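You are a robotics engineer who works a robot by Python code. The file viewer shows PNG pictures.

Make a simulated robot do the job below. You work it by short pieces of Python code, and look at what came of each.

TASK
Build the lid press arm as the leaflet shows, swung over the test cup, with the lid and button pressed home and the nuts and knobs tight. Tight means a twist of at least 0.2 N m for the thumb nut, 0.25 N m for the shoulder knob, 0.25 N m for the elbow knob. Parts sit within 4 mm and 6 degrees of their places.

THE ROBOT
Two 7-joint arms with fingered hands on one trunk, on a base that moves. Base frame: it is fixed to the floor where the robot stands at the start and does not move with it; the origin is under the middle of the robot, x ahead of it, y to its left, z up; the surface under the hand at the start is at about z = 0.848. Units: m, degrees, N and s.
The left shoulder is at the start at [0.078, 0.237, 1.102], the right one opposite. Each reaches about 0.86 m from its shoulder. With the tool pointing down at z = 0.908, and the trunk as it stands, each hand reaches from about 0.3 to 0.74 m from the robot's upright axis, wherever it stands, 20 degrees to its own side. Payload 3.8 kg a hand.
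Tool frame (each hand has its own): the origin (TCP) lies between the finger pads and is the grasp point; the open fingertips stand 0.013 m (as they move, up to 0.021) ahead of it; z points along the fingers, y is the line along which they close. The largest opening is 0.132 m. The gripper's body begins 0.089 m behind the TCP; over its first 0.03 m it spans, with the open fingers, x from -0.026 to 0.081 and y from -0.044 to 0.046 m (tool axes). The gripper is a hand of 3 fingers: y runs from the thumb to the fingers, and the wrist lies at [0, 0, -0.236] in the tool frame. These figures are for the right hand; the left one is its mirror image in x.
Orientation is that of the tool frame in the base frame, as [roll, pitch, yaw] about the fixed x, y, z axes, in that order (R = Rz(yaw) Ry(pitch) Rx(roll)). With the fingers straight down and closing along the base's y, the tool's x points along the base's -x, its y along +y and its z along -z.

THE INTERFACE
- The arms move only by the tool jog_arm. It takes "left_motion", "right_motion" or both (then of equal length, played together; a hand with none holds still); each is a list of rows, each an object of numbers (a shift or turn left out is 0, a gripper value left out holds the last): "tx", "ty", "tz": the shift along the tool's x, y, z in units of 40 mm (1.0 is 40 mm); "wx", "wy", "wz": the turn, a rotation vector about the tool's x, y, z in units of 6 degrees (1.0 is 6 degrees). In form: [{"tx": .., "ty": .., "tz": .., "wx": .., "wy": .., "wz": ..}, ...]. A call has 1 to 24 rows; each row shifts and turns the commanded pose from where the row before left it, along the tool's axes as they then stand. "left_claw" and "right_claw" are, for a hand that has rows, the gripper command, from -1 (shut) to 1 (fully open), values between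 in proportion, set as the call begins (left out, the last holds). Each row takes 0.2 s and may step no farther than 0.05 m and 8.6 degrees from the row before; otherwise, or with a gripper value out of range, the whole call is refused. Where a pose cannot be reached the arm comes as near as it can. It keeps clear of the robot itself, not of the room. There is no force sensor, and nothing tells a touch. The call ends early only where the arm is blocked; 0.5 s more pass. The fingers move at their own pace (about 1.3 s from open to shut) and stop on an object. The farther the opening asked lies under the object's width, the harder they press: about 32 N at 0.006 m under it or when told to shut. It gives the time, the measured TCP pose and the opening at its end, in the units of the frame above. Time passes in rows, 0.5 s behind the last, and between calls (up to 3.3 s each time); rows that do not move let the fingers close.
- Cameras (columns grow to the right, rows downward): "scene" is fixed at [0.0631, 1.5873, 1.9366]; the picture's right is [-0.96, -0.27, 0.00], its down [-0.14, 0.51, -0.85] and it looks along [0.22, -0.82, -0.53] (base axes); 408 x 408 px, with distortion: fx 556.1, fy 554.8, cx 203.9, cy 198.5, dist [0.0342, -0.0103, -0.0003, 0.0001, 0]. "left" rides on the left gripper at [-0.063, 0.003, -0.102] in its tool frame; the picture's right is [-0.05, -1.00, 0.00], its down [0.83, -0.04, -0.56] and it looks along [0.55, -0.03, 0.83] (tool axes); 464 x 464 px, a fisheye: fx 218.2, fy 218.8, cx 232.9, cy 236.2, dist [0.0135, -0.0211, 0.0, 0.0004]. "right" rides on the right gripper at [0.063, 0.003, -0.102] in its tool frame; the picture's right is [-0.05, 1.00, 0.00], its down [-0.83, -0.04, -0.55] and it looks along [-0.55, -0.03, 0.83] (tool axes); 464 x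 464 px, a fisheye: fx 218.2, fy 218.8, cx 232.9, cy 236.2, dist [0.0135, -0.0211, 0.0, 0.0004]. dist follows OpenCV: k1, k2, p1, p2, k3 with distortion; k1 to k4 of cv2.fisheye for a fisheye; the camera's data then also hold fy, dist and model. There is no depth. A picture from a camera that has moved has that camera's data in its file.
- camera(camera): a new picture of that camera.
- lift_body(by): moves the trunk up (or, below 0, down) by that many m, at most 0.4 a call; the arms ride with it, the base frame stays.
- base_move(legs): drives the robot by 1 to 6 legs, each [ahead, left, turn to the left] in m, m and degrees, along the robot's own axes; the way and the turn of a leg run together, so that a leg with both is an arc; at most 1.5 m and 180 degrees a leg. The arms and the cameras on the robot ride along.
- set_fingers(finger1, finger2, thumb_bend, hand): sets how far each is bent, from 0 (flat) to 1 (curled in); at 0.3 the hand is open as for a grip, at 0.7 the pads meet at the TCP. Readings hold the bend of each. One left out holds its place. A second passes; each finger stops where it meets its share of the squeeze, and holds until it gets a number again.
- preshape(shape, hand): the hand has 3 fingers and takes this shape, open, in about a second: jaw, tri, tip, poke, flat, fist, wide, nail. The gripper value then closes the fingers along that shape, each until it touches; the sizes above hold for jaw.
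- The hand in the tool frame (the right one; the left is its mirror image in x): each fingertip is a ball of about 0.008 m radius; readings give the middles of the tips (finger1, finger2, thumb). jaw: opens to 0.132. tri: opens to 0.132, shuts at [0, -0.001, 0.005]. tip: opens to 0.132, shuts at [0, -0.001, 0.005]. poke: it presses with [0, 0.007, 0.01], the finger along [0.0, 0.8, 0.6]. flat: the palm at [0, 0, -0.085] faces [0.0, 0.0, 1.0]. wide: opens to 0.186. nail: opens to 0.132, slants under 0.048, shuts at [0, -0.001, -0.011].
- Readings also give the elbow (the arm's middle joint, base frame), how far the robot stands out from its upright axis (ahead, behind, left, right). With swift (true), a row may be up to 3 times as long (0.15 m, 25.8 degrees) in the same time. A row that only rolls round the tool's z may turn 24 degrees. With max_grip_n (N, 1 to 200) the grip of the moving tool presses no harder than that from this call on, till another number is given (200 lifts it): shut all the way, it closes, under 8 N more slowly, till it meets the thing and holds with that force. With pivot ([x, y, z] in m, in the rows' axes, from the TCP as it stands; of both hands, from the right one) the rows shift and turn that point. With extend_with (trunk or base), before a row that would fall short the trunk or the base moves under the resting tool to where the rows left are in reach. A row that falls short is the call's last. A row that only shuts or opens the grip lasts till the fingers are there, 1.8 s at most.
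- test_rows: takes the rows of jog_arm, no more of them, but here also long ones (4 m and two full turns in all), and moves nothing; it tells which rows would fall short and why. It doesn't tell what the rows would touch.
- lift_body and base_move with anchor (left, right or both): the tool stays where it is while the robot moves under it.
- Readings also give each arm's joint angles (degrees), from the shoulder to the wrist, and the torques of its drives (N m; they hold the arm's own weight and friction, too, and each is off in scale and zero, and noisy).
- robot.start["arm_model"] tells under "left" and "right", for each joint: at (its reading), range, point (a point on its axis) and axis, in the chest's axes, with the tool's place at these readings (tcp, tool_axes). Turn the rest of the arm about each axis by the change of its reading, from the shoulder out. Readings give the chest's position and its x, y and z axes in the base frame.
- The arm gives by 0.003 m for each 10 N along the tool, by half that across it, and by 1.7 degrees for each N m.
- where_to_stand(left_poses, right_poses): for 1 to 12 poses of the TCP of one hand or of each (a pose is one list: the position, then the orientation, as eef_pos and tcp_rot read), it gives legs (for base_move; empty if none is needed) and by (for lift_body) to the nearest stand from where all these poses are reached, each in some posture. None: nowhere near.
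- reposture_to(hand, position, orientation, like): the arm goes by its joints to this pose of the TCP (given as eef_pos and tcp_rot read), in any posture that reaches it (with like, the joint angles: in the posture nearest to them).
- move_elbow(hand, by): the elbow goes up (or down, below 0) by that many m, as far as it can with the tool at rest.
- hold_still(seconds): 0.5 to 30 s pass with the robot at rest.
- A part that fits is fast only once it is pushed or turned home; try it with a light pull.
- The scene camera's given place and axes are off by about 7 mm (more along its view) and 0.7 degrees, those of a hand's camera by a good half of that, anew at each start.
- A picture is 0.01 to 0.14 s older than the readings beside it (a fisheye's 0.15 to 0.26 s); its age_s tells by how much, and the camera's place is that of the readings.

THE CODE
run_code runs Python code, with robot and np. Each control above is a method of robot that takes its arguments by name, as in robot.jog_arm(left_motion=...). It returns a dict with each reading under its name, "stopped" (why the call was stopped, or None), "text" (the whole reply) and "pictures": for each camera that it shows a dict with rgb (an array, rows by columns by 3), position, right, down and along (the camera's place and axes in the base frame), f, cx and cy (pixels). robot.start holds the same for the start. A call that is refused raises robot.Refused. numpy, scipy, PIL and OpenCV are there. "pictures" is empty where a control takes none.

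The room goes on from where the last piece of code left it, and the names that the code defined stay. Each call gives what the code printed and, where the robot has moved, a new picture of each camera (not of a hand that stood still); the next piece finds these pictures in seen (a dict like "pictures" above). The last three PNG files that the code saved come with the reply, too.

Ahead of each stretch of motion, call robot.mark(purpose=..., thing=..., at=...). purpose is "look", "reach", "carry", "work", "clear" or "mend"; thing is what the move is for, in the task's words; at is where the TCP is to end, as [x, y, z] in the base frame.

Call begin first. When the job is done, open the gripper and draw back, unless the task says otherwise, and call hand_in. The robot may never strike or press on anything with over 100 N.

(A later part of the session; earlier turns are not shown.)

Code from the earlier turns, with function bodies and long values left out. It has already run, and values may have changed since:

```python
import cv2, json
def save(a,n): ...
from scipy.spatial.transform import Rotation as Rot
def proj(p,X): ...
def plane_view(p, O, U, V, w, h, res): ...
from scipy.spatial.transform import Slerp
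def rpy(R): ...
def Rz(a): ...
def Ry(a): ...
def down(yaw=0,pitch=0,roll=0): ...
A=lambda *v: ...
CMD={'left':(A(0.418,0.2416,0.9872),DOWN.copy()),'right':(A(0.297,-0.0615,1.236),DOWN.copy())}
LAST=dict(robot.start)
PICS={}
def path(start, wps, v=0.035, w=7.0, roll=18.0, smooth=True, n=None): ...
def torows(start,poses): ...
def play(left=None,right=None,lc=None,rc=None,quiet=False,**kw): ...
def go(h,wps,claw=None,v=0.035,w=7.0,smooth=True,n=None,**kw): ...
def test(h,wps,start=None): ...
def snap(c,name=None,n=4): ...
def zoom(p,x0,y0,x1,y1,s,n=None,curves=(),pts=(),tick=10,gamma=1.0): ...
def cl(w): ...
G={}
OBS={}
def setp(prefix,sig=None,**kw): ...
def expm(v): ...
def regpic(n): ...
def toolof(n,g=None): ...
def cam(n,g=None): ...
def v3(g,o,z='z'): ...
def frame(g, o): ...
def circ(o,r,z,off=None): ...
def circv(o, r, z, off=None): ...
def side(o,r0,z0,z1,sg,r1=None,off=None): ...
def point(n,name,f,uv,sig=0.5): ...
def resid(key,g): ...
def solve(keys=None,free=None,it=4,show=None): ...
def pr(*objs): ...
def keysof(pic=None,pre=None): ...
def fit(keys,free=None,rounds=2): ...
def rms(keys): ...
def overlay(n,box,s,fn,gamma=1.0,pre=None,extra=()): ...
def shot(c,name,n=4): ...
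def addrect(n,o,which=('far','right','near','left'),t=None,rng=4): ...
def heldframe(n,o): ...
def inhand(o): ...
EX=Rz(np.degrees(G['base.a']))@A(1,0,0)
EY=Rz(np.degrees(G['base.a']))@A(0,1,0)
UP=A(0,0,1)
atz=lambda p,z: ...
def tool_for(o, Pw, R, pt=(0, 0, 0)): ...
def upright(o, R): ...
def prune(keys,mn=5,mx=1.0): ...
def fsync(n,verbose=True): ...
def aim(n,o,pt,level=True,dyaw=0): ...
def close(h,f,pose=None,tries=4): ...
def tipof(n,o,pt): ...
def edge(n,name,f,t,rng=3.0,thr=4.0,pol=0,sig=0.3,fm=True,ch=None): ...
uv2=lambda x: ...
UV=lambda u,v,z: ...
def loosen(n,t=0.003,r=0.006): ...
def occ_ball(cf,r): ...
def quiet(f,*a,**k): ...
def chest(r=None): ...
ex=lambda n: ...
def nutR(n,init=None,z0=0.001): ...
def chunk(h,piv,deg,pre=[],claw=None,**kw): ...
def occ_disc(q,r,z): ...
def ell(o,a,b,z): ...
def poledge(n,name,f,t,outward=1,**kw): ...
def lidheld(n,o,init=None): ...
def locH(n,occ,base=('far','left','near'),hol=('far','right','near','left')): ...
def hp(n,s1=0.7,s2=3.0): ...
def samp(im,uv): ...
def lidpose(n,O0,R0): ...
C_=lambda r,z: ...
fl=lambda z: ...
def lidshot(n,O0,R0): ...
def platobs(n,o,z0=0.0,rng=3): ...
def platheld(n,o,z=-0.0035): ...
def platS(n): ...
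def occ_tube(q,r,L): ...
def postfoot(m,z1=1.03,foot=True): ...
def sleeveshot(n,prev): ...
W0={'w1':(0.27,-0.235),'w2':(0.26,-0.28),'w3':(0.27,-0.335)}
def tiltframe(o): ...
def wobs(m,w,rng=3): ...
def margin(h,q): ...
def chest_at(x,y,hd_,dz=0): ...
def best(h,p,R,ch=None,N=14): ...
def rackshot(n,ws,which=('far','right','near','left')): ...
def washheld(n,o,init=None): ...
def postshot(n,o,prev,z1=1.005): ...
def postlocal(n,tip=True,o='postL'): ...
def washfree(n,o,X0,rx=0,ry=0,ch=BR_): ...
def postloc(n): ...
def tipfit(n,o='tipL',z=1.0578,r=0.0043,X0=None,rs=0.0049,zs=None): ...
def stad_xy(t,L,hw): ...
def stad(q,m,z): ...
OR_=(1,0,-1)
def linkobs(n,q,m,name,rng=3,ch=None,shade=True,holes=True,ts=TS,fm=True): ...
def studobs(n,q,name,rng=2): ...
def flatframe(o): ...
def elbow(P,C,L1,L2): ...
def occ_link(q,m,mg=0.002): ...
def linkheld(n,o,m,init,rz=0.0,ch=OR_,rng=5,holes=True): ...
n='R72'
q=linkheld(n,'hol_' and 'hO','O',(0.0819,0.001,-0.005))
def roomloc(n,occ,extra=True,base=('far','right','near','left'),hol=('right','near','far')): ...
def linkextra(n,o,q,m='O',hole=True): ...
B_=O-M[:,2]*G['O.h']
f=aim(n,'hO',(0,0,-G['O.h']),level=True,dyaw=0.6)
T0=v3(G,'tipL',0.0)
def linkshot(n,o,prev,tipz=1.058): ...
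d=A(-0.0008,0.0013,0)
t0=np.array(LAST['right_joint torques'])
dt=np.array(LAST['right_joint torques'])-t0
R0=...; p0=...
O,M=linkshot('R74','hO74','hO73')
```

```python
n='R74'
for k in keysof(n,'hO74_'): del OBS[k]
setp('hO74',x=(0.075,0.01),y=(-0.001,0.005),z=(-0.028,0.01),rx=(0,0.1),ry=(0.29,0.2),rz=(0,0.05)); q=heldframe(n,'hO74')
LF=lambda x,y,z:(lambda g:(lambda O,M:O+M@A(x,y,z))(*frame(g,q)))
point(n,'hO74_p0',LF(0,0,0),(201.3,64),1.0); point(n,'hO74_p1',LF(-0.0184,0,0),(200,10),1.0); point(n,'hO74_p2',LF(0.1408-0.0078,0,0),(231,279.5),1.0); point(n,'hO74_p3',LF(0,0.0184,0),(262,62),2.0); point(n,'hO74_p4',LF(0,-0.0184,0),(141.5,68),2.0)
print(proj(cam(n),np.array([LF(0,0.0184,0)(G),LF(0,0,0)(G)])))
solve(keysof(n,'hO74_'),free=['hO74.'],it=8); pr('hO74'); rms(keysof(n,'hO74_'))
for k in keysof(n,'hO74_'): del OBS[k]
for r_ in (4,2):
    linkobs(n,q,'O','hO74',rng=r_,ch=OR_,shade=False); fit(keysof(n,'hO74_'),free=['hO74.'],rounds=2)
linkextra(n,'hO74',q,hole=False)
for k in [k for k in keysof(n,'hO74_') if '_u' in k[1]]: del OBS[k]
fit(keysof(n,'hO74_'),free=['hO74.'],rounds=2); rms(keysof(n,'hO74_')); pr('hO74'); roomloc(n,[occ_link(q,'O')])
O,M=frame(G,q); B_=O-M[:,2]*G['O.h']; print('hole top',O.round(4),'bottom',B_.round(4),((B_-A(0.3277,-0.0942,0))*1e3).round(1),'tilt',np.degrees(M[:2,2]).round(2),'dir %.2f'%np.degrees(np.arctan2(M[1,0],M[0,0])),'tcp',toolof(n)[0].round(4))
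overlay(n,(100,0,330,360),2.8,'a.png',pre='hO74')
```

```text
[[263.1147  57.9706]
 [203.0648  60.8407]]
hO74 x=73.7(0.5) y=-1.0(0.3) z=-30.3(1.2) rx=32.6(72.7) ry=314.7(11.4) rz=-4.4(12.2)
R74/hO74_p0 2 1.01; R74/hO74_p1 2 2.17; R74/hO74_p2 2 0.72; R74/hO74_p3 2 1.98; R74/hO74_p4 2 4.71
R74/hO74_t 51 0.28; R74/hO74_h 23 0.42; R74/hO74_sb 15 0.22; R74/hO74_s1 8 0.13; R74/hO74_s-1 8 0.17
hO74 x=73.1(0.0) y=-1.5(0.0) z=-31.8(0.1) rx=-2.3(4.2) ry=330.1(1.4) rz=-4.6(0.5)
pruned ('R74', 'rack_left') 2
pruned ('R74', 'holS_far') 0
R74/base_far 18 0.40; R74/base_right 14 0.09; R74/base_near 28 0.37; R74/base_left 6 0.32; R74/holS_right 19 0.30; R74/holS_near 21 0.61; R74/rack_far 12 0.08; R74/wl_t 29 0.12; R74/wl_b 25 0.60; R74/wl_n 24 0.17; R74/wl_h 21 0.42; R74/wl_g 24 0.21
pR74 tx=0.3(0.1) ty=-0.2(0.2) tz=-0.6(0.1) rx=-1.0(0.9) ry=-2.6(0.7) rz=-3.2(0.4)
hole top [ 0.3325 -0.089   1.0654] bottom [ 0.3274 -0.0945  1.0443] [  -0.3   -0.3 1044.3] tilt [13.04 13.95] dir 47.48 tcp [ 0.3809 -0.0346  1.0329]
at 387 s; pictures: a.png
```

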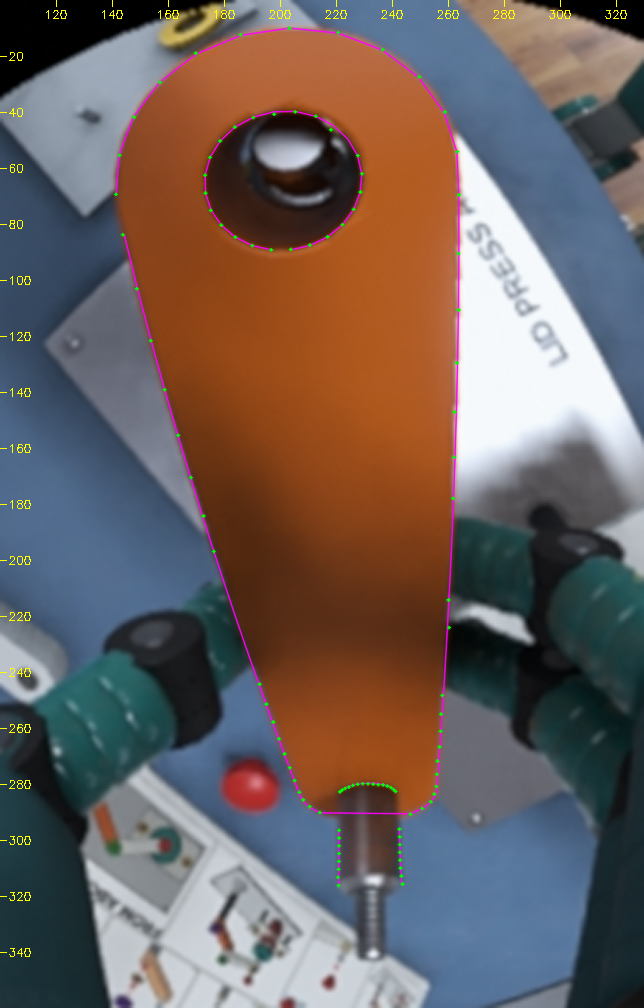

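```python
pT,RT=toolof('R74'); TIP=A(0.3277,-0.0942,0)
Rlev=Rz(46.7-47.48)@upright('hO74',RT); off=RT.T@CMD['right'][1]
poses=[]
pB=A(0,0,-G['O.h'])
for s in np.linspace(0,1,7)[1:]:
    Rs=Slerp([0,1],Rot.from_matrix([RT,Rlev]))(s).as_matrix(); Bs=B_+(atz(TIP,1.0465)-B_)*min(1,2*s)
    poses.append((tool_for('hO74',Bs,Rs,pB)-A(-0.001,-0.001,0.0),Rs@off))
print(np.round(rpy(Rlev),1),poses[-1][0],CMD['right'][0])
r=robot.test_rows(right_motion=torows(CMD['right'],poses)); print(r['text'])
```

```text
[-179.9   18.9 -133.6] [ 0.3824 -0.0347  1.0625] [ 0.3834 -0.0329  1.0305]
every row is in reach
right fingertips at the last pose, as now bent (base frame): [[0.357, -0.028, 1.054], [0.373, -0.011, 1.06], [0.399, -0.052, 1.057]]
at 387 s; pictures: scene
```

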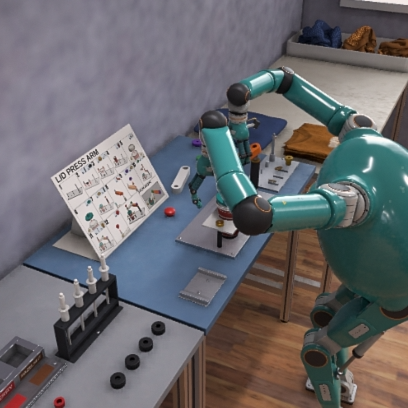

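```python
off73=toolof('R73')[1].T@PICS['R73']['cmd'][1]; poses=[]
for s in np.linspace(0,1,7)[1:]:
    Rs=Slerp([0,1],Rot.from_matrix([RT,Rlev]))(s).as_matrix(); Bs=B_+(atz(TIP,1.0465)-B_)*min(1,2*s)
    poses.append((tool_for('hO74',Bs,Rs,pB)+A(0.0004,0.0015,0.0005),Rs@off73))
robot.mark(purpose='mend',thing='orange link',at=[float(x) for x in poses[-1][0]])
r=play(right=poses)
def linkshot(n,o,prev,tipz=1.058,box=(165,25,245,105)):
    shot('right',n); q=linkheld(n,o,'O',prev,rng=5); linkextra(n,o,q,hole=False)
    for k in [k for k in keysof(n,o+'_') if '_u' in k[1]]: del OBS[k]
    fit(keysof(n,o+'_'),free=[o+'.'],rounds=2); pr(o); quiet(roomloc,n,[occ_link(q,'O')])
    setp('tipL',x=(TIP[0],0.003),y=(TIP[1],0.003),z=(tipz,0.0001),r=(0.0042,0.0003)); PICS[n]['occ']=[]
    edge(n,'tipL_t',circ('tipL','tipL.r','tipL.z'),np.arange(0,360,12.),rng=4,fm=False,ch=(0,0,1)); fit(keysof(n,'tipL'),free=['tipL.'],rounds=3); pr('tipL')
    O,M=frame(G,q); B_=O-M[:,2]*G['O.h']; a=np.degrees(np.arctan2(M[1,0],M[0,0]))
    print('hole bottom',B_.round(4),'off along/across',(Rz(-a)@(B_-v3(G,'tipL'))*1e3).round(2),'tilt along/across',np.degrees(Rz(-a)@M[:,2])[:2].round(2),'dir %.2f'%a,'true-cmd',((toolof(n)[0]-CMD['right'][0])*1e3).round(1),LAST['right_joint torques'])
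    overlay(n,box,9,'b.png'); return O,M
O,M=linkshot('R75','hO75','hO74')
```

```text
right t=388.3 pos [ 0.3801 -0.0364  1.0612] err mm [-1.7 -2.2 -1.8] rot err [-0.7  0.2 -0.1] w 0.0317 q [125.4, 63.5, -65.1, 115.9, 105.8, -84.4, -57.4] tau [13.02, 3.37, 7.17, -2.49, -0.12, 0.91, 0.06]
R75/hO75_t 50 0.27; R75/hO75_h 24 0.28
hO75 x=77.3(0.1) y=-2.1(0.0) z=-22.2(0.2) rx=-15.7(13.9) ry=211.7(2.0) rz=-8.0(2.2)
hO75 x=77.3(0.1) y=-2.1(0.0) z=-22.1(0.2) rx=-2.4(4.6) ry=209.1(1.7) rz=-10.0(0.5)
tipL x=328.3(0.0) y=-94.2(0.0) z=1058.0(0.1) r=4.2(0.0)
hole bottom [ 0.3283 -0.0942  1.0367] off along/across [ -0.02   0.02 -21.31] tilt along/across [-6.57  0.28] dir 47.14 true-cmd [-1.7 -2.1 -0.4] [12.97, 2.99, 7.3, -2.69, -0.21, 0.95, 0.08]
at 389 s; pictures: scene, right, b.png
```

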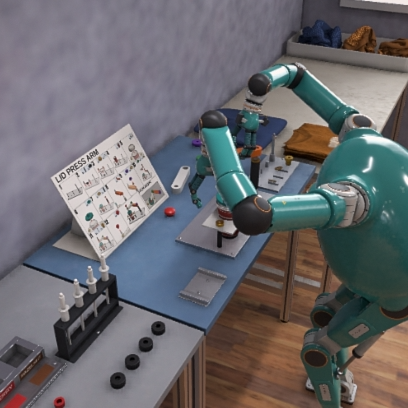

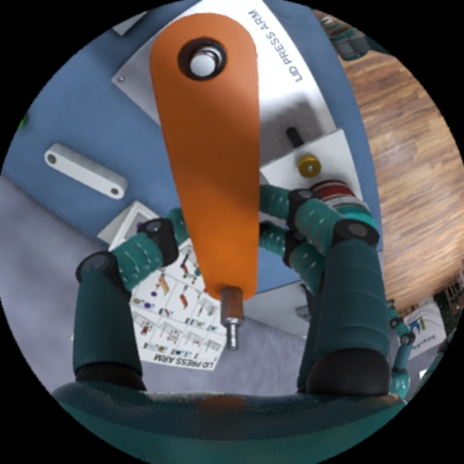

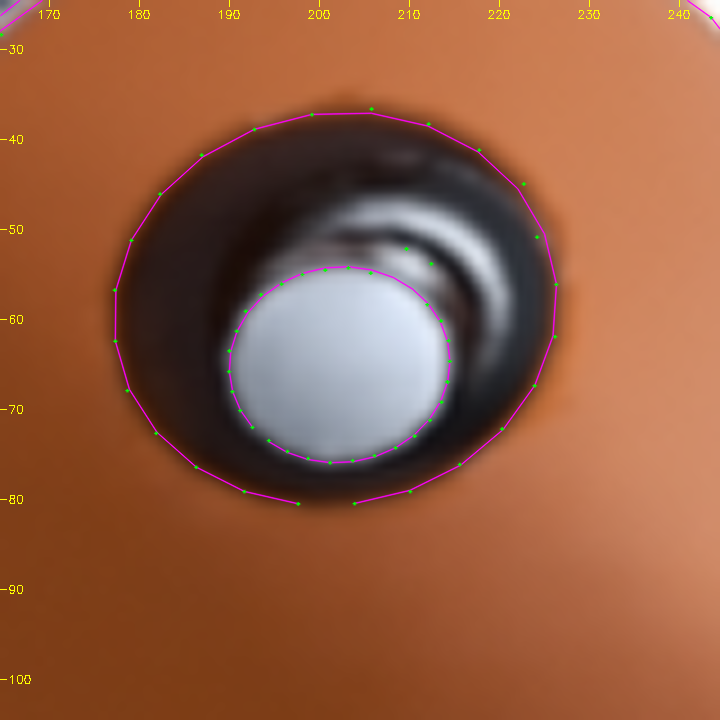

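```python
def linkmove(n,o,Bz,tilt=-0.6,direction=46.7,N=3,pB=None,dxy=(0,0)):
    pT,RT=toolof(n); pB=A(0,0,-G['O.h']) if pB is None else pB; B0,_=tipof(n,o,pB); t,Mi=inhand(o)
    Rn=Rz(direction)@Ry(tilt)@Mi.T; cp,cR=CMD['right']; poses=[]
    for s in np.linspace(0,1,N+1)[1:]:
        Rs=Slerp([0,1],Rot.from_matrix([RT,Rn]))(s).as_matrix(); Bs=B0+(atz(B0,Bz)+A(dxy[0],dxy[1],0)-B0)*s
        poses.append((tool_for(o,Bs,Rs,pB)-pT+cp,Rs@off73))
    return poses
poses=linkmove('R75','hO75',1.0315,tilt=-1.0,direction=46.8)
r=play(right=poses)
O,M=linkshot('R76','hO76','hO75')
```

```text
right t=389.8 pos [ 0.3821 -0.0358  1.0488] err mm [-1.6 -2.9 -1.3] rot err [-0.5  0.5  0.4] w 0.0318 q [125.7, 59.6, -67.2, 111.6, 107.3, -88.4, -58.6] tau [13.64, 3.32, 6.71, -2.53, -0.41, 0.57, 0.05]
R76/hO76_t 50 0.27; R76/hO76_h 24 0.24
hO76 x=77.6(0.1) y=-1.3(0.0) z=-21.4(0.2) rx=-3.8(14.8) ry=202.2(2.1) rz=-1.4(2.3)
hO76 x=77.5(0.1) y=-1.3(0.0) z=-21.5(0.2) rx=-6.0(4.5) ry=198.7(1.7) rz=-1.8(0.5)
tipL x=328.1(0.0) y=-94.4(0.0) z=1058.0(0.1) r=4.3(0.0)
hole bottom [ 0.3282 -0.0941  1.0311] off along/across [  0.31   0.17 -26.9 ] tilt along/across [-1.23 -0.14] dir 46.73 true-cmd [-1.5 -2.2 -0.6] [13.4, 3.86, 6.87, -2.34, -0.32, 0.64, 0.01]
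at 390 s; pictures: scene, right, b.png
```

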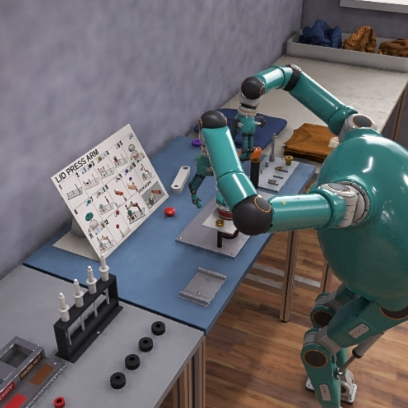

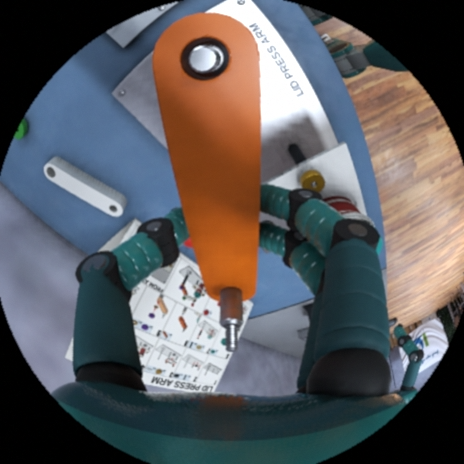

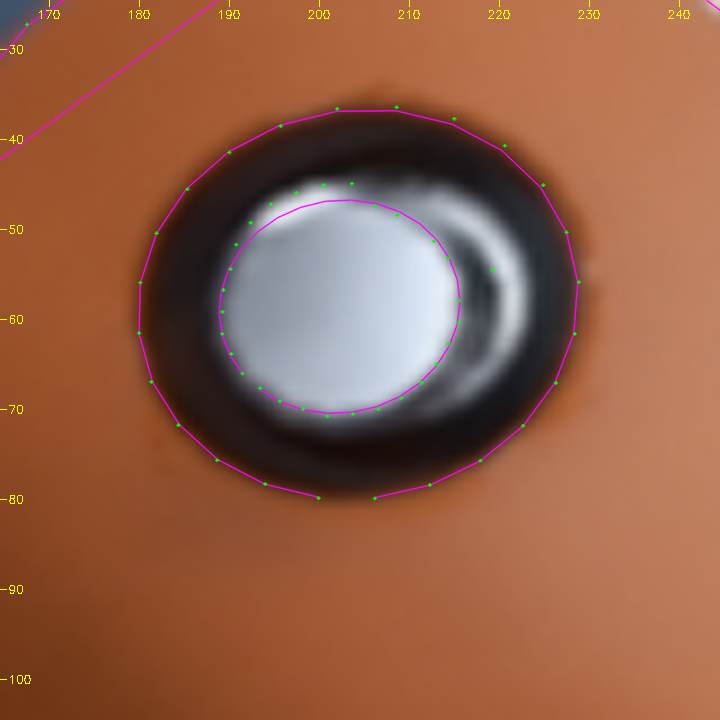

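```python
poses=linkmove('R76','hO76',1.0132,tilt=-0.6,direction=46.7,N=6); t0=np.array(LAST['right_joint torques'])
robot.mark(purpose='carry',thing='orange link',at=[float(x) for x in poses[-1][0]])
r=play(right=poses[:3]); dt=np.array(LAST['right_joint torques'])-t0; print(dt.round(2))
if dt[0]>-1.6 and dt[2]>-1.3: r=play(right=poses[3:])
O,M=linkshot('R77','hO77','hO76')
```

```text
right t=391.1 pos [ 0.3826 -0.0358  1.0381] err mm [-1.2 -2.9 -2.6] rot err [-0.   0.4 -0. ] w 0.0318 q [124.8, 59.5, -67.6, 112.2, 106.6, -87.8, -58.4] tau [13.04, 4.04, 6.82, -2.03, -0.16, 0.38, 0.05]
[-0.36  0.18 -0.05  0.31  0.16 -0.26  0.04]
right t=392.0 pos [ 0.3829 -0.0352  1.0327] err mm [-0.9 -2.4  1.4] rot err [-0.3  0.2  0. ] w 0.0316 q [125.9, 59.5, -69.7, 112.5, 106.5, -86.8, -58.3] tau [12.19, 2.63, 5.97, -2.61, -0.29, 0.37, -0.04]
R77/hO77_t 51 0.24; R77/hO77_h 21 0.94
hO77 x=76.9(0.1) y=-1.3(0.0) z=-23.2(0.2) rx=-20.6(14.5) ry=220.6(2.1) rz=1.6(2.3)
hO77 x=76.9(0.1) y=-1.3(0.0) z=-23.1(0.2) rx=-5.7(4.5) ry=217.0(1.6) rz=-1.2(0.5)
tipL x=327.7(0.0) y=-94.4(0.0) z=1058.0(0.1) r=4.4(0.0)
hole bottom [ 0.3278 -0.0942  1.0163] off along/across [  0.25   0.01 -41.72] tilt along/across [0.77 0.14] dir 46.70 true-cmd [-1.8 -2.2  0.3] [12.1, 2.41, 5.92, -1.96, -0.08, 0.48, -0.03]
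at 393 s; pictures: scene, right, b.png
```

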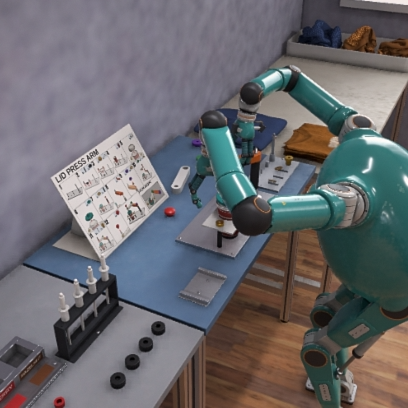

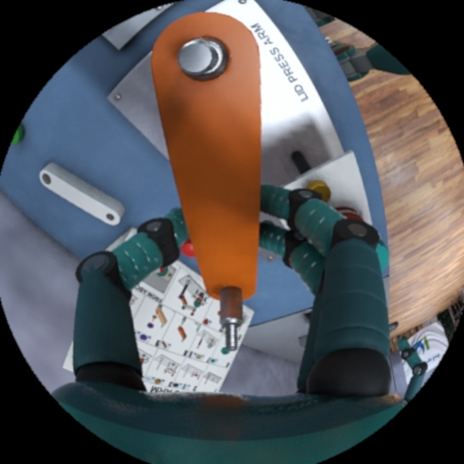

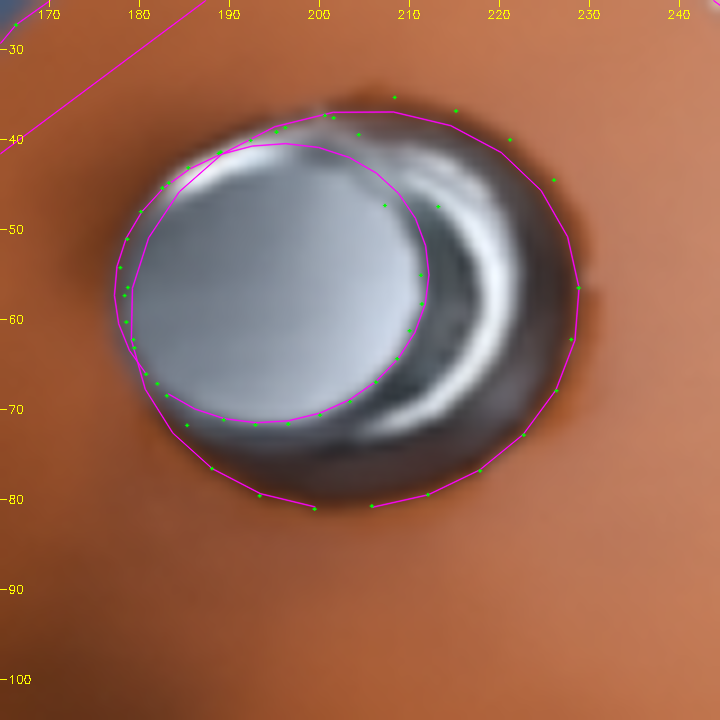

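```python
n='R63'; loosen(n); PICS[n]['occ']=[]
addrect(n,'rack',rng=4,t=np.linspace(0.01,0.99,50)); ks=keysof(n,'rack'); fit(ks,free=['p'+n+'.'],rounds=3); quiet(prune,ks); solve(keysof(n,'rack'),free=['p'+n+'.']); rms(keysof(n,'rack'))
def topuv(m,z,u0,u1,v0,v1,res=0.0002):
    im=plane_view(cam(m),UV(u1,v1,z),-EY,-EX,v1-v0,u1-u0,res).copy()
    for u in np.arange(np.ceil(u0*100)/100,u1,0.01):
        j=int((u1-u)/res); cv2.line(im,(0,j),(8,j),(255,255,0),1); cv2.putText(im,'%.2f'%u,(10,j+4),0,0.35,(255,255,0),1)
    for v in np.arange(np.ceil(v0*100)/100,v1,0.01):
        i=int((v1-v)/res); cv2.line(im,(i,0),(i,8),(255,255,0),1); cv2.putText(im,'%.2f'%v,(i-16,20),0,0.33,(255,255,0),1)
    return im
for w in W0: print(w,uv2(v3(G,w)).round(4))
save(np.vstack([topuv(m,0.8565,0.28,0.36,-0.31,-0.145) for m in ('R63','R61','R57')]),'a.png')
```

```text
R63/rack_far 34 0.18; R63/rack_near 50 0.21; R63/rack_left 25 0.98
w1 [ 0.3221 -0.1761  0.8579]
w2 [ 0.315  -0.2237  0.859 ]
w3 [ 0.3357 -0.2807  0.8559]
at 393 s; pictures: a.png
```

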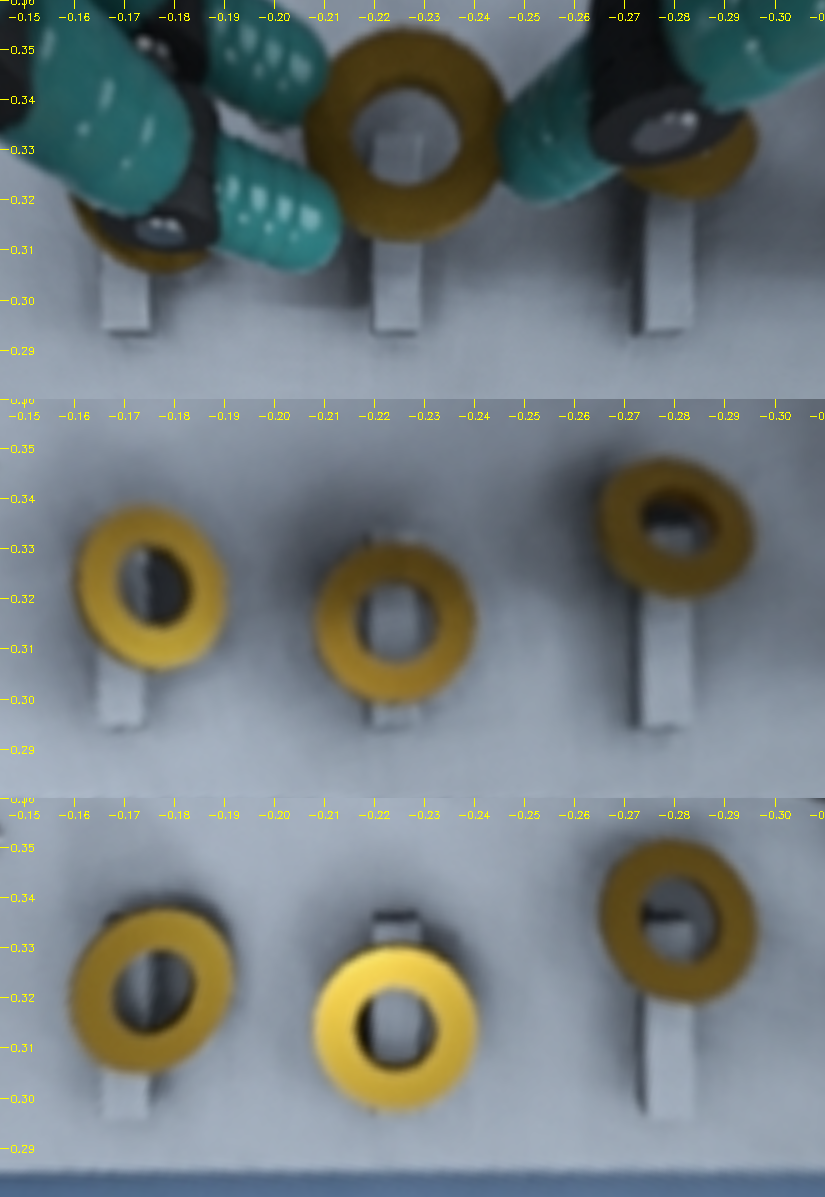

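```python
ks=[k for k in OBS if k[1].startswith('w1_')]; G['w1.rx']=0.56; G['w1.ry']=-0.11; fit(ks,free=['w1.'],rounds=4); pr('w1'); print(np.sqrt(np.mean(np.concatenate([resid(k,G) for k in ks])**2)))
def tilted(nrm,yaw,frac=1.0):
    ax=np.cross(UP,nrm); s=np.linalg.norm(ax); return expm(ax/s*np.arcsin(s)*frac)@down(yaw)
O1,M1=frame(G,'w1'); Rg=tilted(M1[:,2],-83.4,0.88); mid=O1-M1[:,2]*0.00115
pw=mid-Rg@A(0,0.0,0.0045+0.0012); ph=pw-Rg@A(0,0,0.016)
def tipsat(p,R,s): return [p+R@A(x,y,z) for x,y,z in ((0.012,s/2,0.005),(-0.012,s/2,0.005),(0,-s/2,0.004))]
for s in (0.055,0.041): print([np.r_[uv2(t)[:3],(t-mid)@M1[:,2]].round(4).tolist() for t in tipsat(pw,Rg,s)])
fsync('R77'); p0,R0=CMD['right']
wps=[(p0+A(0.004,0.004,0.045),R0,0.02),(A(0.365,-0.07,1.11),down(25,5)),(A(0.32,-0.19,1.07),down(-35)),(A(0.28,-0.25,0.95),tilted(M1[:,2],-75,0.6)),(ph-Rg@A(0,0,0.02),Rg),(ph,Rg,0.015)]
PR=[(p0,R0)]*2+path((p0,R0),wps,v=0.04,w=8.3); print(len(PR)); r=test('right',wps+[(pw,Rg)])
for p_,R_ in PR[:14]: print(p_.round(3),np.round(rpy(R_)),end=' | ')
```

```text
w1 x=280.9(0.0) y=-236.4(0.1) z=858.3(0.2) rx=477.3(13.1) ry=-81.7(11.7) r=15.7(0.1) ri=8.3(0.1) h=2.4(0.3)
0.27077982655372995
[[0.3446, -0.1579, 0.8659, -0.0004], [0.3519, -0.1787, 0.8564, 0.0009], [0.2959, -0.1843, 0.8557, 0.0021]]
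[[0.3379, -0.1599, 0.8651, -0.0003], [0.3452, -0.1807, 0.8556, 0.001], [0.3025, -0.1823, 0.8565, 0.002]]
sync R77 true-cmd [-1.82 -2.19  0.3 ] [-0.52  0.04 -0.15]
24
every row is in reach
right fingertips at the last pose, as now bent (base frame): [[0.302, -0.224, 0.865], [0.305, -0.245, 0.855], [0.257, -0.239, 0.855]]
[ 0.382 -0.035  1.032] [-180.   12. -133.] | [ 0.382 -0.035  1.032] [-180.   12. -133.] | [ 0.383 -0.034  1.041] [-180.   12. -133.] | [ 0.385 -0.032  1.06 ] [-180.   12. -133.] | [ 0.385 -0.033  1.078] [-180.   12. -134.] | [ 0.378 -0.047  1.09 ] [ 180.    9. -142.] | [ 0.37  -0.06   1.102] [ 180.    7. -150.] | [ 0.363 -0.074  1.109] [ 180.    5. -157.] | [ 0.357 -0.09   1.103] [ 180.    4. -165.] | [ 0.351 -0.106  1.098] [ 179.    4. -173.] | [ 0.345 -0.122  1.093] [179.   3. 179.] | [ 0.339 -0.138  1.087] [179.   2. 171.] | [ 0.334 -0.154  1.082] [179.   1. 163.] | [ 0.328 -0.17   1.077] [180.   1. 155.] |
at 393 s; pictures: scene
```

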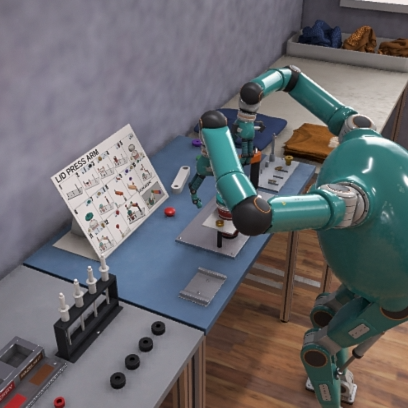

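```python
robot.mark(purpose='reach',thing='washer',at=[float(x) for x in pw])
r=play(right=PR,rc=cl(0.045))
rackshot('R78',['w1','w3']); zoom(PICS['R78'],0,0,464,464,2,'r.png',tick=20)
```

```text
right t=398.7 pos [ 0.28   -0.2449  0.8761] err mm [ 0.5 -0.2 -1. ] rot err [-0.2  0.2  0.2] w 0.0449 q [103.9, 109.7, -91.2, 133.7, 113.0, -53.1, 25.2] tau [6.0, 4.53, 5.72, -0.14, 0.24, 0.07, -0.01]
pruned ('R78', 'rack_right') 0
R78/rack_far 16 0.05; R78/rack_near 32 0.26; R78/rack_left 50 0.15; R78/w1_t 17 0.25; R78/w1_b 15 0.25; R78/w1_h 11 0.18; R78/w3_t 17 0.34; R78/w3_b 15 0.51; R78/w3_h 11 0.73
pR78 tx=-0.8(0.0) ty=-1.7(0.0) tz=-1.2(0.1) rx=1.2(0.9) ry=2.3(1.0) rz=-0.5(0.5)
tcp [ 0.2804 -0.2461  0.8755] w1 mid in tool [ 2.2 -0.4 20.8] normal [-0.062 -0.025 -0.998]
at 399 s; pictures: scene, right, a.png, r.png
```

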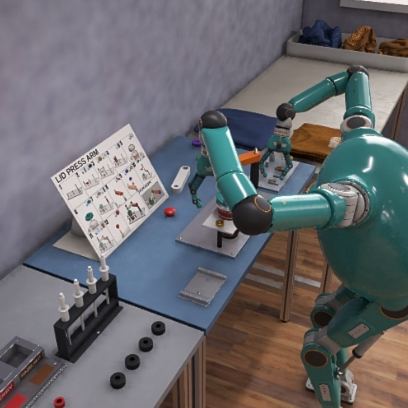

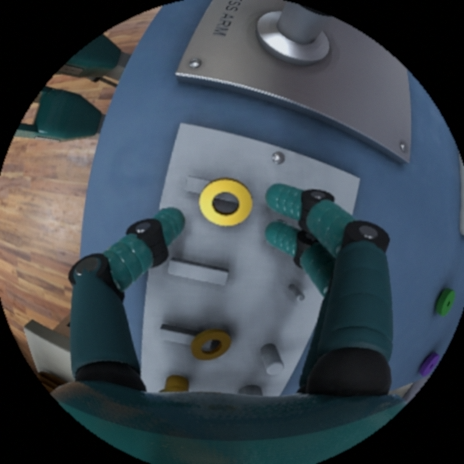

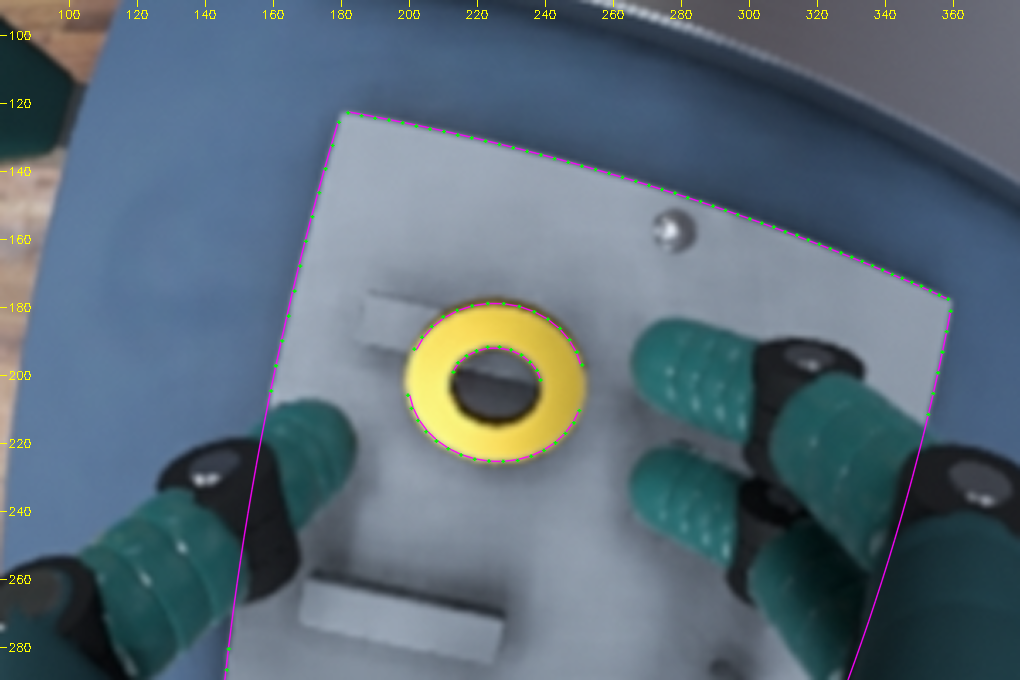

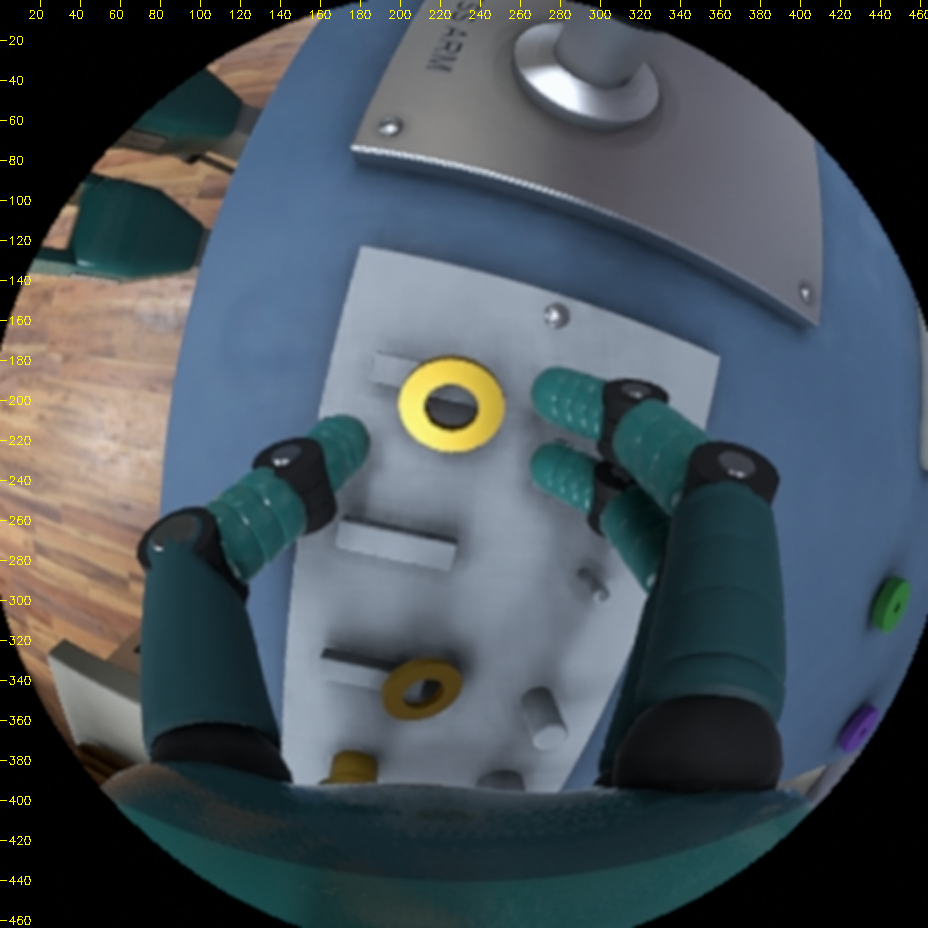

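```python
for w in ('w1','w3'):
    ks=[k for k in OBS if k[1].startswith(w+'_')]; fit(ks,free=[w+'.'],rounds=2); pr(w)
fsync('R78'); p0,R0=CMD['right']; pT,RT=toolof('R78'); O1,M1=frame(G,'w1'); e=RT.T@(O1-M1[:,2]*0.00115-pT); print(e)
r=go('right',[(p0+R0@A(e[0],e[1],0.007),R0),(p0+R0@(e-A(0,0,0.0056)),R0)],v=0.005,smooth=False,claw=cl(0.040))
r=close('right',8)
p0,R0=CMD['right']
robot.mark(purpose='carry',thing='washer',at=[0.328,-0.095,1.05])
r=go('right',[(p0+A(0,-0.004,0.03),R0)],v=0.011,smooth=False)
n='R79'; shot('right',n); q=washheld(n,'hw79'); overlay(n,(180,170,280,260),9,'a.png',pre='hw'); print(LAST['right_fingertips'],LAST['right_width'])
```

```text
w1 x=280.9(0.0) y=-236.4(0.1) z=858.3(0.1) rx=475.7(9.1) ry=-85.1(8.3) r=15.7(0.0) ri=8.3(0.1) h=2.2(0.2)
w3 x=273.7(0.0) y=-341.4(0.0) z=855.9(0.1) rx=91.8(4.6) ry=332.0(6.5) r=15.4(0.0) ri=8.1(0.1) h=2.9(0.2)
sync R78 true-cmd [ 0.9  -1.41 -1.57] [-0.46  0.32  0.35]
[ 0.0022 -0.0004  0.0208]
right t=400.4 pos [ 0.2792 -0.2371  0.8655] err mm [-1.6  0.9  3. ] rot err [-0.3  0.4  0.4] w 0.0391 q [102.7, 108.0, -91.6, 134.3, 110.8, -51.4, 27.4] tau [4.46, 2.44, 4.0, -0.12, 0.13, 0.16, -0.07]
right t=402.5 pos [ 0.28   -0.2356  0.8661] err mm [-0.8  2.4  3.6] rot err [-0.3  0.2  0.1] w 0.0247 q [102.7, 108.0, -91.6, 134.5, 110.7, -51.2, 27.5] tau [4.51, 3.91, 4.29, -0.88, -0.25, 0.23, -0.06]
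tips [[0.012, 0.0165, 0.0048], [-0.0122, 0.0197, 0.0051], [-0.0002, -0.0213, 0.0033]]
right t=403.6 pos [ 0.28   -0.2404  0.8941] err mm [-0.8  1.6  1.6] rot err [-0.4  0.2  0.3] w 0.0197 q [105.0, 110.4, -88.5, 134.3, 114.9, -55.8, 26.4] tau [5.38, 3.94, 5.46, -0.41, 0.2, 0.28, 0.01]
R79/hw79_t 8 0.12; R79/hw79_b 13 0.92; R79/hw79_h 17 0.22; R79/hw79_g 14 0.52
hw79 x=-3.6(0.5) y=-5.0(0.1) z=11.0(1.0) rx=-296.2(12.2) ry=58.0(12.0) r=15.8(0.0) ri=8.8(0.1) h=2.2(0.1)
[[0.0123, 0.0134, 0.0038], [-0.0123, 0.016, 0.0037], [-0.0001, -0.0165, 0.0027]] 0.019
at 404 s; pictures: scene, right, a.png
```

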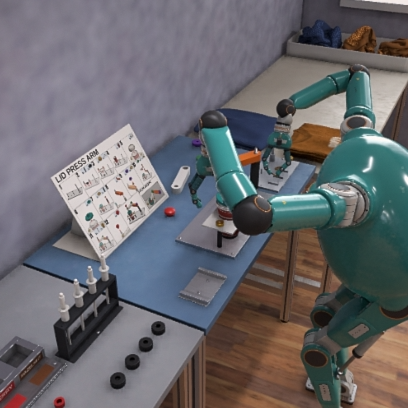

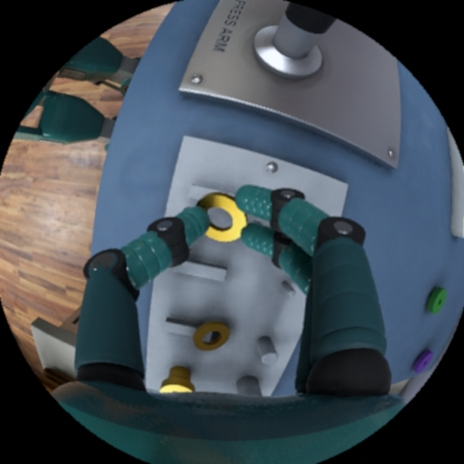

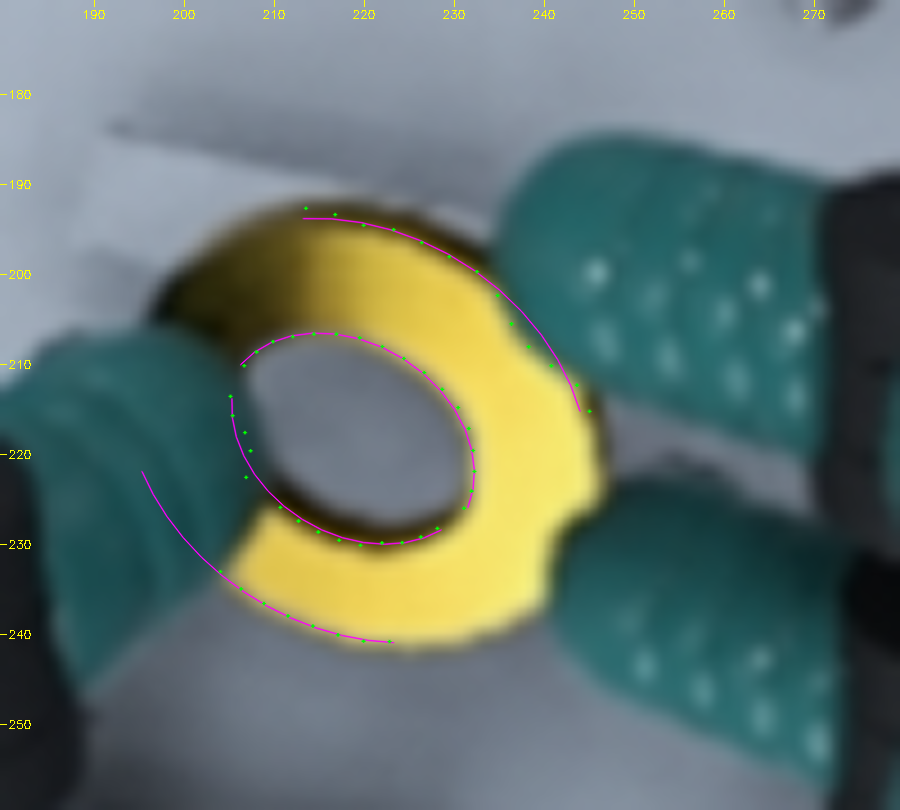

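```python
a=PICS['R79']['rgb'].astype(float); p=snap('right','R80',4); p['tips']=LAST['right_fingertips']; regpic('R80')
print(np.abs(p['rgb'][185:250,190:260]-a[185:250,190:260]).mean())
def washheld2(n,o,init):
    for k in keysof(n,o+'_'): del OBS[k]
    setp(o,x=(G[init+'.x'],0.004),y=(G[init+'.y'],0.004),z=(G[init+'.z'],0.005),rx=(G[init+'.rx'],0.2),ry=(G[init+'.ry'],0.2),r=(0.0158,0.00005),ri=(0.0083,0.0001),h=(0.0023,0.0001)); q=heldframe(n,o)
    tp=np.array(PICS[n]['tips']); pT,RT=toolof(n); c=cam(n)['position']
    def vis(f,t):
        X=f(G,c,t); k=np.ones(len(t),bool)
        for tt_ in tp:
            for dd in (0,0.006,0.012):
                k&=~occ_ball(lambda:pT+RT@(tt_+A(0,np.sign(tt_[1])*dd,-dd)),0.0088)(c,c+(X-c)*1.05)
        return t[k]
    for r_ in (3,2):
        for nm,f,t in (('t',circv(q,o+'.r',-0.0002),np.arange(95,266,6.)),('b',circv(q,o+'.r',lambda g:-g[o+'.h']),np.arange(-85,86,6.)),('h',circv(q,o+'.ri',0),np.arange(-85,86,10.)),('g',circv(q,o+'.ri',lambda g:-g[o+'.h']),np.arange(100,261,10.))):
            edge(n,o+'_'+nm,f,vis(f,t),rng=r_,ch=(0.35,0.15,-1),fm=False)
        fit(keysof(n,o+'_'),free=[o+'.'],rounds=3)
    rms(keysof(n,o+'_')); pr(o); return q
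q=washheld2('R80','hw80','hw79'); overlay('R80',(180,170,280,260),9,'a.png',pre='hw')
```

```text
4.833333333333333
R80/hw80_t 13 0.33; R80/hw80_b 19 0.47; R80/hw80_h 18 0.67; R80/hw80_g 11 0.19
hw80 x=-2.3(0.3) y=-4.3(0.1) z=9.9(0.6) rx=-265.4(12.1) ry=61.3(9.8) r=15.8(0.0) ri=8.1(0.1) h=2.4(0.1)
at 404 s; pictures: a.png
```

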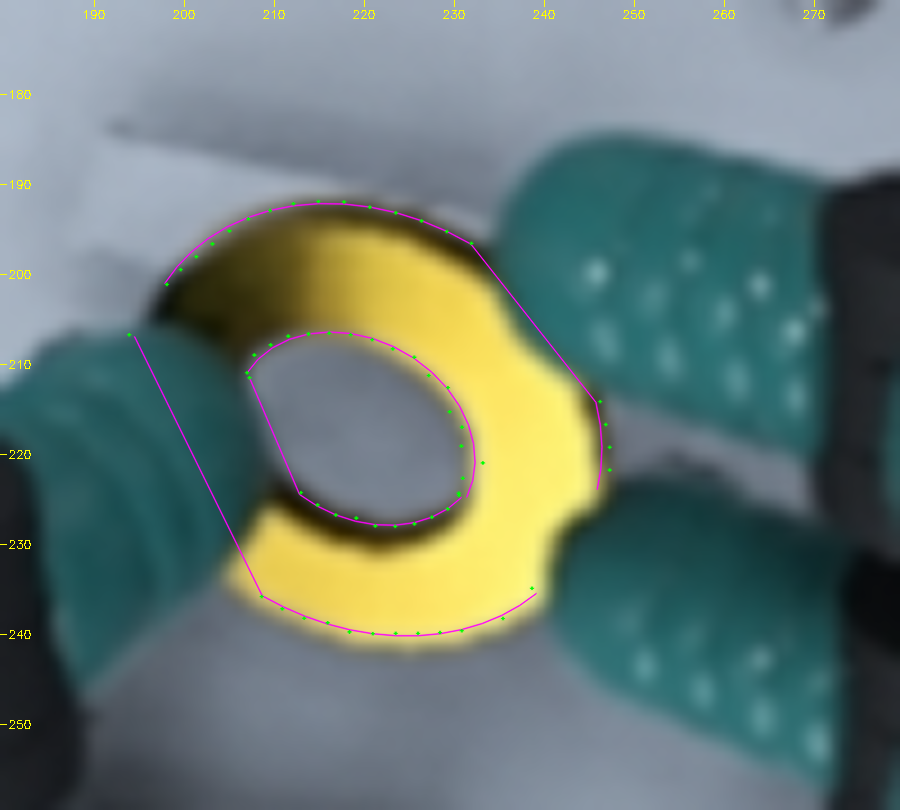

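```python
n='R79'; loosen(n); PICS[n]['occ']=[]; addrect(n,'rack',('far','near','left'),rng=4,t=np.linspace(0.01,0.99,50)); wobs(n,'w3',rng=4)
ks=keysof(n,'rack')+keysof(n,'w3'); fit(ks,free=['p'+n+'.'],rounds=3); rms(ks); fsync(n)
Rv=down(-101.4); BAR=UV(0.3148,-0.170,0); pb=atz(BAR-Rv@A(-0.002,-0.0036,0),0.873)
robot.mark(purpose='mend',thing='washer',at=[float(x) for x in pb])
r=go('right',[(atz(pb,0.886),Rv),(pb,Rv,0.005)],v=0.02,w=7,smooth=False)
n='R81'; shot('right',n); loosen(n); PICS[n]['occ']=[]; addrect(n,'rack',('far','near','left'),rng=4,t=np.linspace(0.01,0.99,50)); wobs(n,'w3',rng=4)
ks=keysof(n,'rack')+keysof(n,'w3'); fit(ks,free=['p'+n+'.'],rounds=3); q=washheld2(n,'hw81','hw80'); X,ax=tipof(n,'hw81',(0,0,-0.0023)); print(uv2(X).round(4),np.degrees(ax[:2]).round(1),toolof(n)[0].round(4),LAST['right_width'])
overlay(n,(160,150,300,290),6.5,'a.png',pre='hw')
```

```text
R79/rack_far 18 0.33; R79/rack_near 34 0.83; R79/rack_left 50 0.16; R79/w3_t 17 0.33; R79/w3_b 15 0.31; R79/w3_h 11 0.58
sync R79 true-cmd [-0.88  0.17  0.43] [-0.49  0.32  0.37]
right t=405.8 pos [ 0.2799 -0.2268  0.8724] err mm [ 0.9  0.7 -0.6] rot err [-0.2  0.   0. ] w 0.019 q [117.5, 91.2, -94.7, 138.8, 95.3, -74.0, 77.4] tau [7.87, 2.92, 5.2, -0.48, -0.04, 0.03, -0.04]
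R81/hw81_t 16 0.23; R81/hw81_b 18 0.43; R81/hw81_h 18 0.36; R81/hw81_g 10 0.25
hw81 x=-2.3(0.3) y=-4.2(0.1) z=9.9(0.6) rx=-282.1(11.3) ry=31.6(9.8) r=15.8(0.0) ri=8.1(0.1) h=2.5(0.1)
[ 0.3148 -0.1706  0.8608] [-15.7   1.7] [ 0.279  -0.2278  0.8729] 0.019
at 406 s; pictures: scene, right, a.png
```

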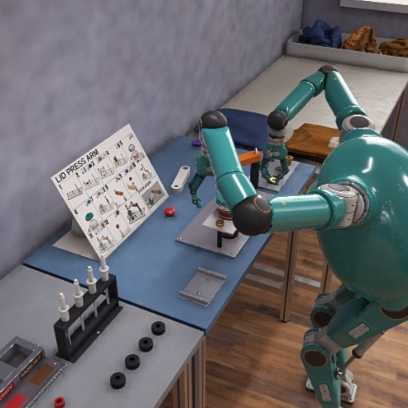

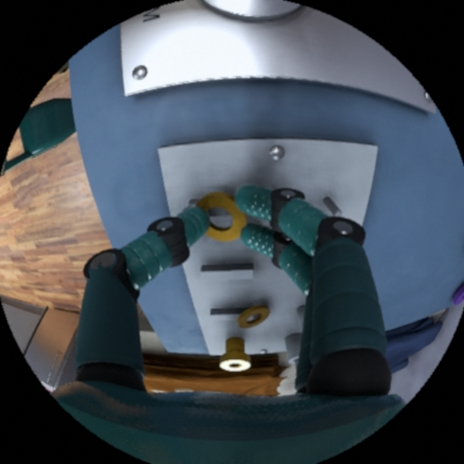

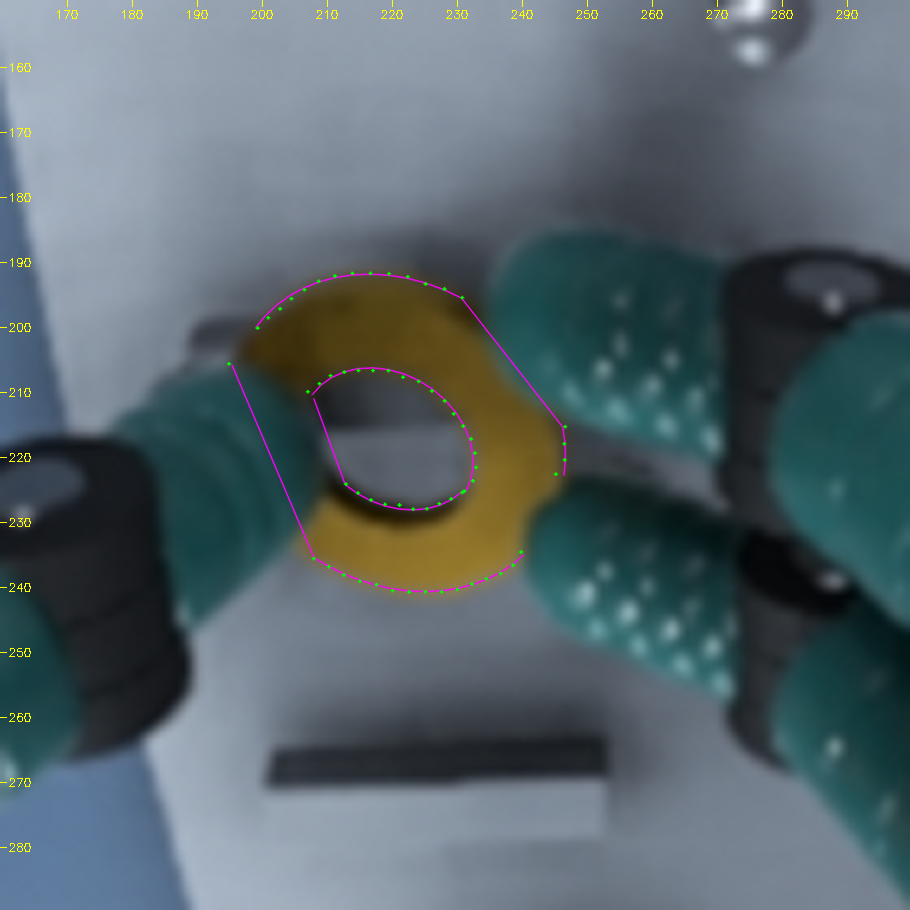

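```python
fsync('R81'); p0,R0=CMD['right']; Rg=down(-11.4)
p1=p0+A(0,0,-0.0008); ph=atz(BAR,0.8775)
PR=[(p1,R0)]*3+path((p1,R0),[(p1+A(0,0,0.006),Rz(8)@R0),(ph,Rg)],v=0.02,w=8.3,smooth=False)
r=play(right=PR,rc=cl(0.042))
n='R82'; shot('right',n); loosen(n); PICS[n]['occ']=[]; addrect(n,'rack',('far','near','left'),rng=4,t=np.linspace(0.01,0.99,50)); wobs(n,'w3',rng=4)
ks=keysof(n,'rack')+keysof(n,'w3'); fit(ks,free=['p'+n+'.'],rounds=3)
setp('w4',x=(BAR[0],0.004),y=(BAR[1],0.004),z=(0.859,0.001),rx=(0,0.1),ry=(0,0.1),r=(0.0158,0.0001),ri=(0.0081,0.0002),h=(0.0023,0.0001)); tiltframe('w4'); wobs(n,'w4',rng=6); fit(keysof(n,'w4'),free=['w4.'],rounds=4); rms(keysof(n,'w4')); pr('w4')
p,T_=toolof(n); O,M=frame(G,'w4'); print(uv2(O).round(4),'mid in tool',(T_.T@(O-M[:,2]*0.0012-p)*1e3).round(1))
overlay(n,(140,140,320,280),5,'a.png',pre='w4')
```

```text
sync R81 true-cmd [-0.02 -0.25 -0.07] [-0.37  0.3   0.13]
right t=410.5 pos [ 0.275  -0.2268  0.8789] err mm [-0.1  2.   1.4] rot err [-0.1  0.1  0.3] w 0.0406 q [114.2, 91.9, -90.5, 139.3, 95.8, -75.3, -13.0] tau [7.66, 3.37, 5.54, -0.69, 0.07, -0.16, -0.04]
R82/w4_t 17 0.14; R82/w4_b 15 0.14; R82/w4_h 11 0.13
w4 x=274.3(0.3) y=-229.1(0.1) z=859.1(0.7) rx=22.7(13.3) ry=-14.9(13.8) r=15.8(0.1) ri=8.3(0.1) h=2.3(0.1)
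[ 0.3141 -0.1704  0.8591] mid in tool [ 0.3 -1.6 19.5]
at 411 s; pictures: scene, right, a.png
```

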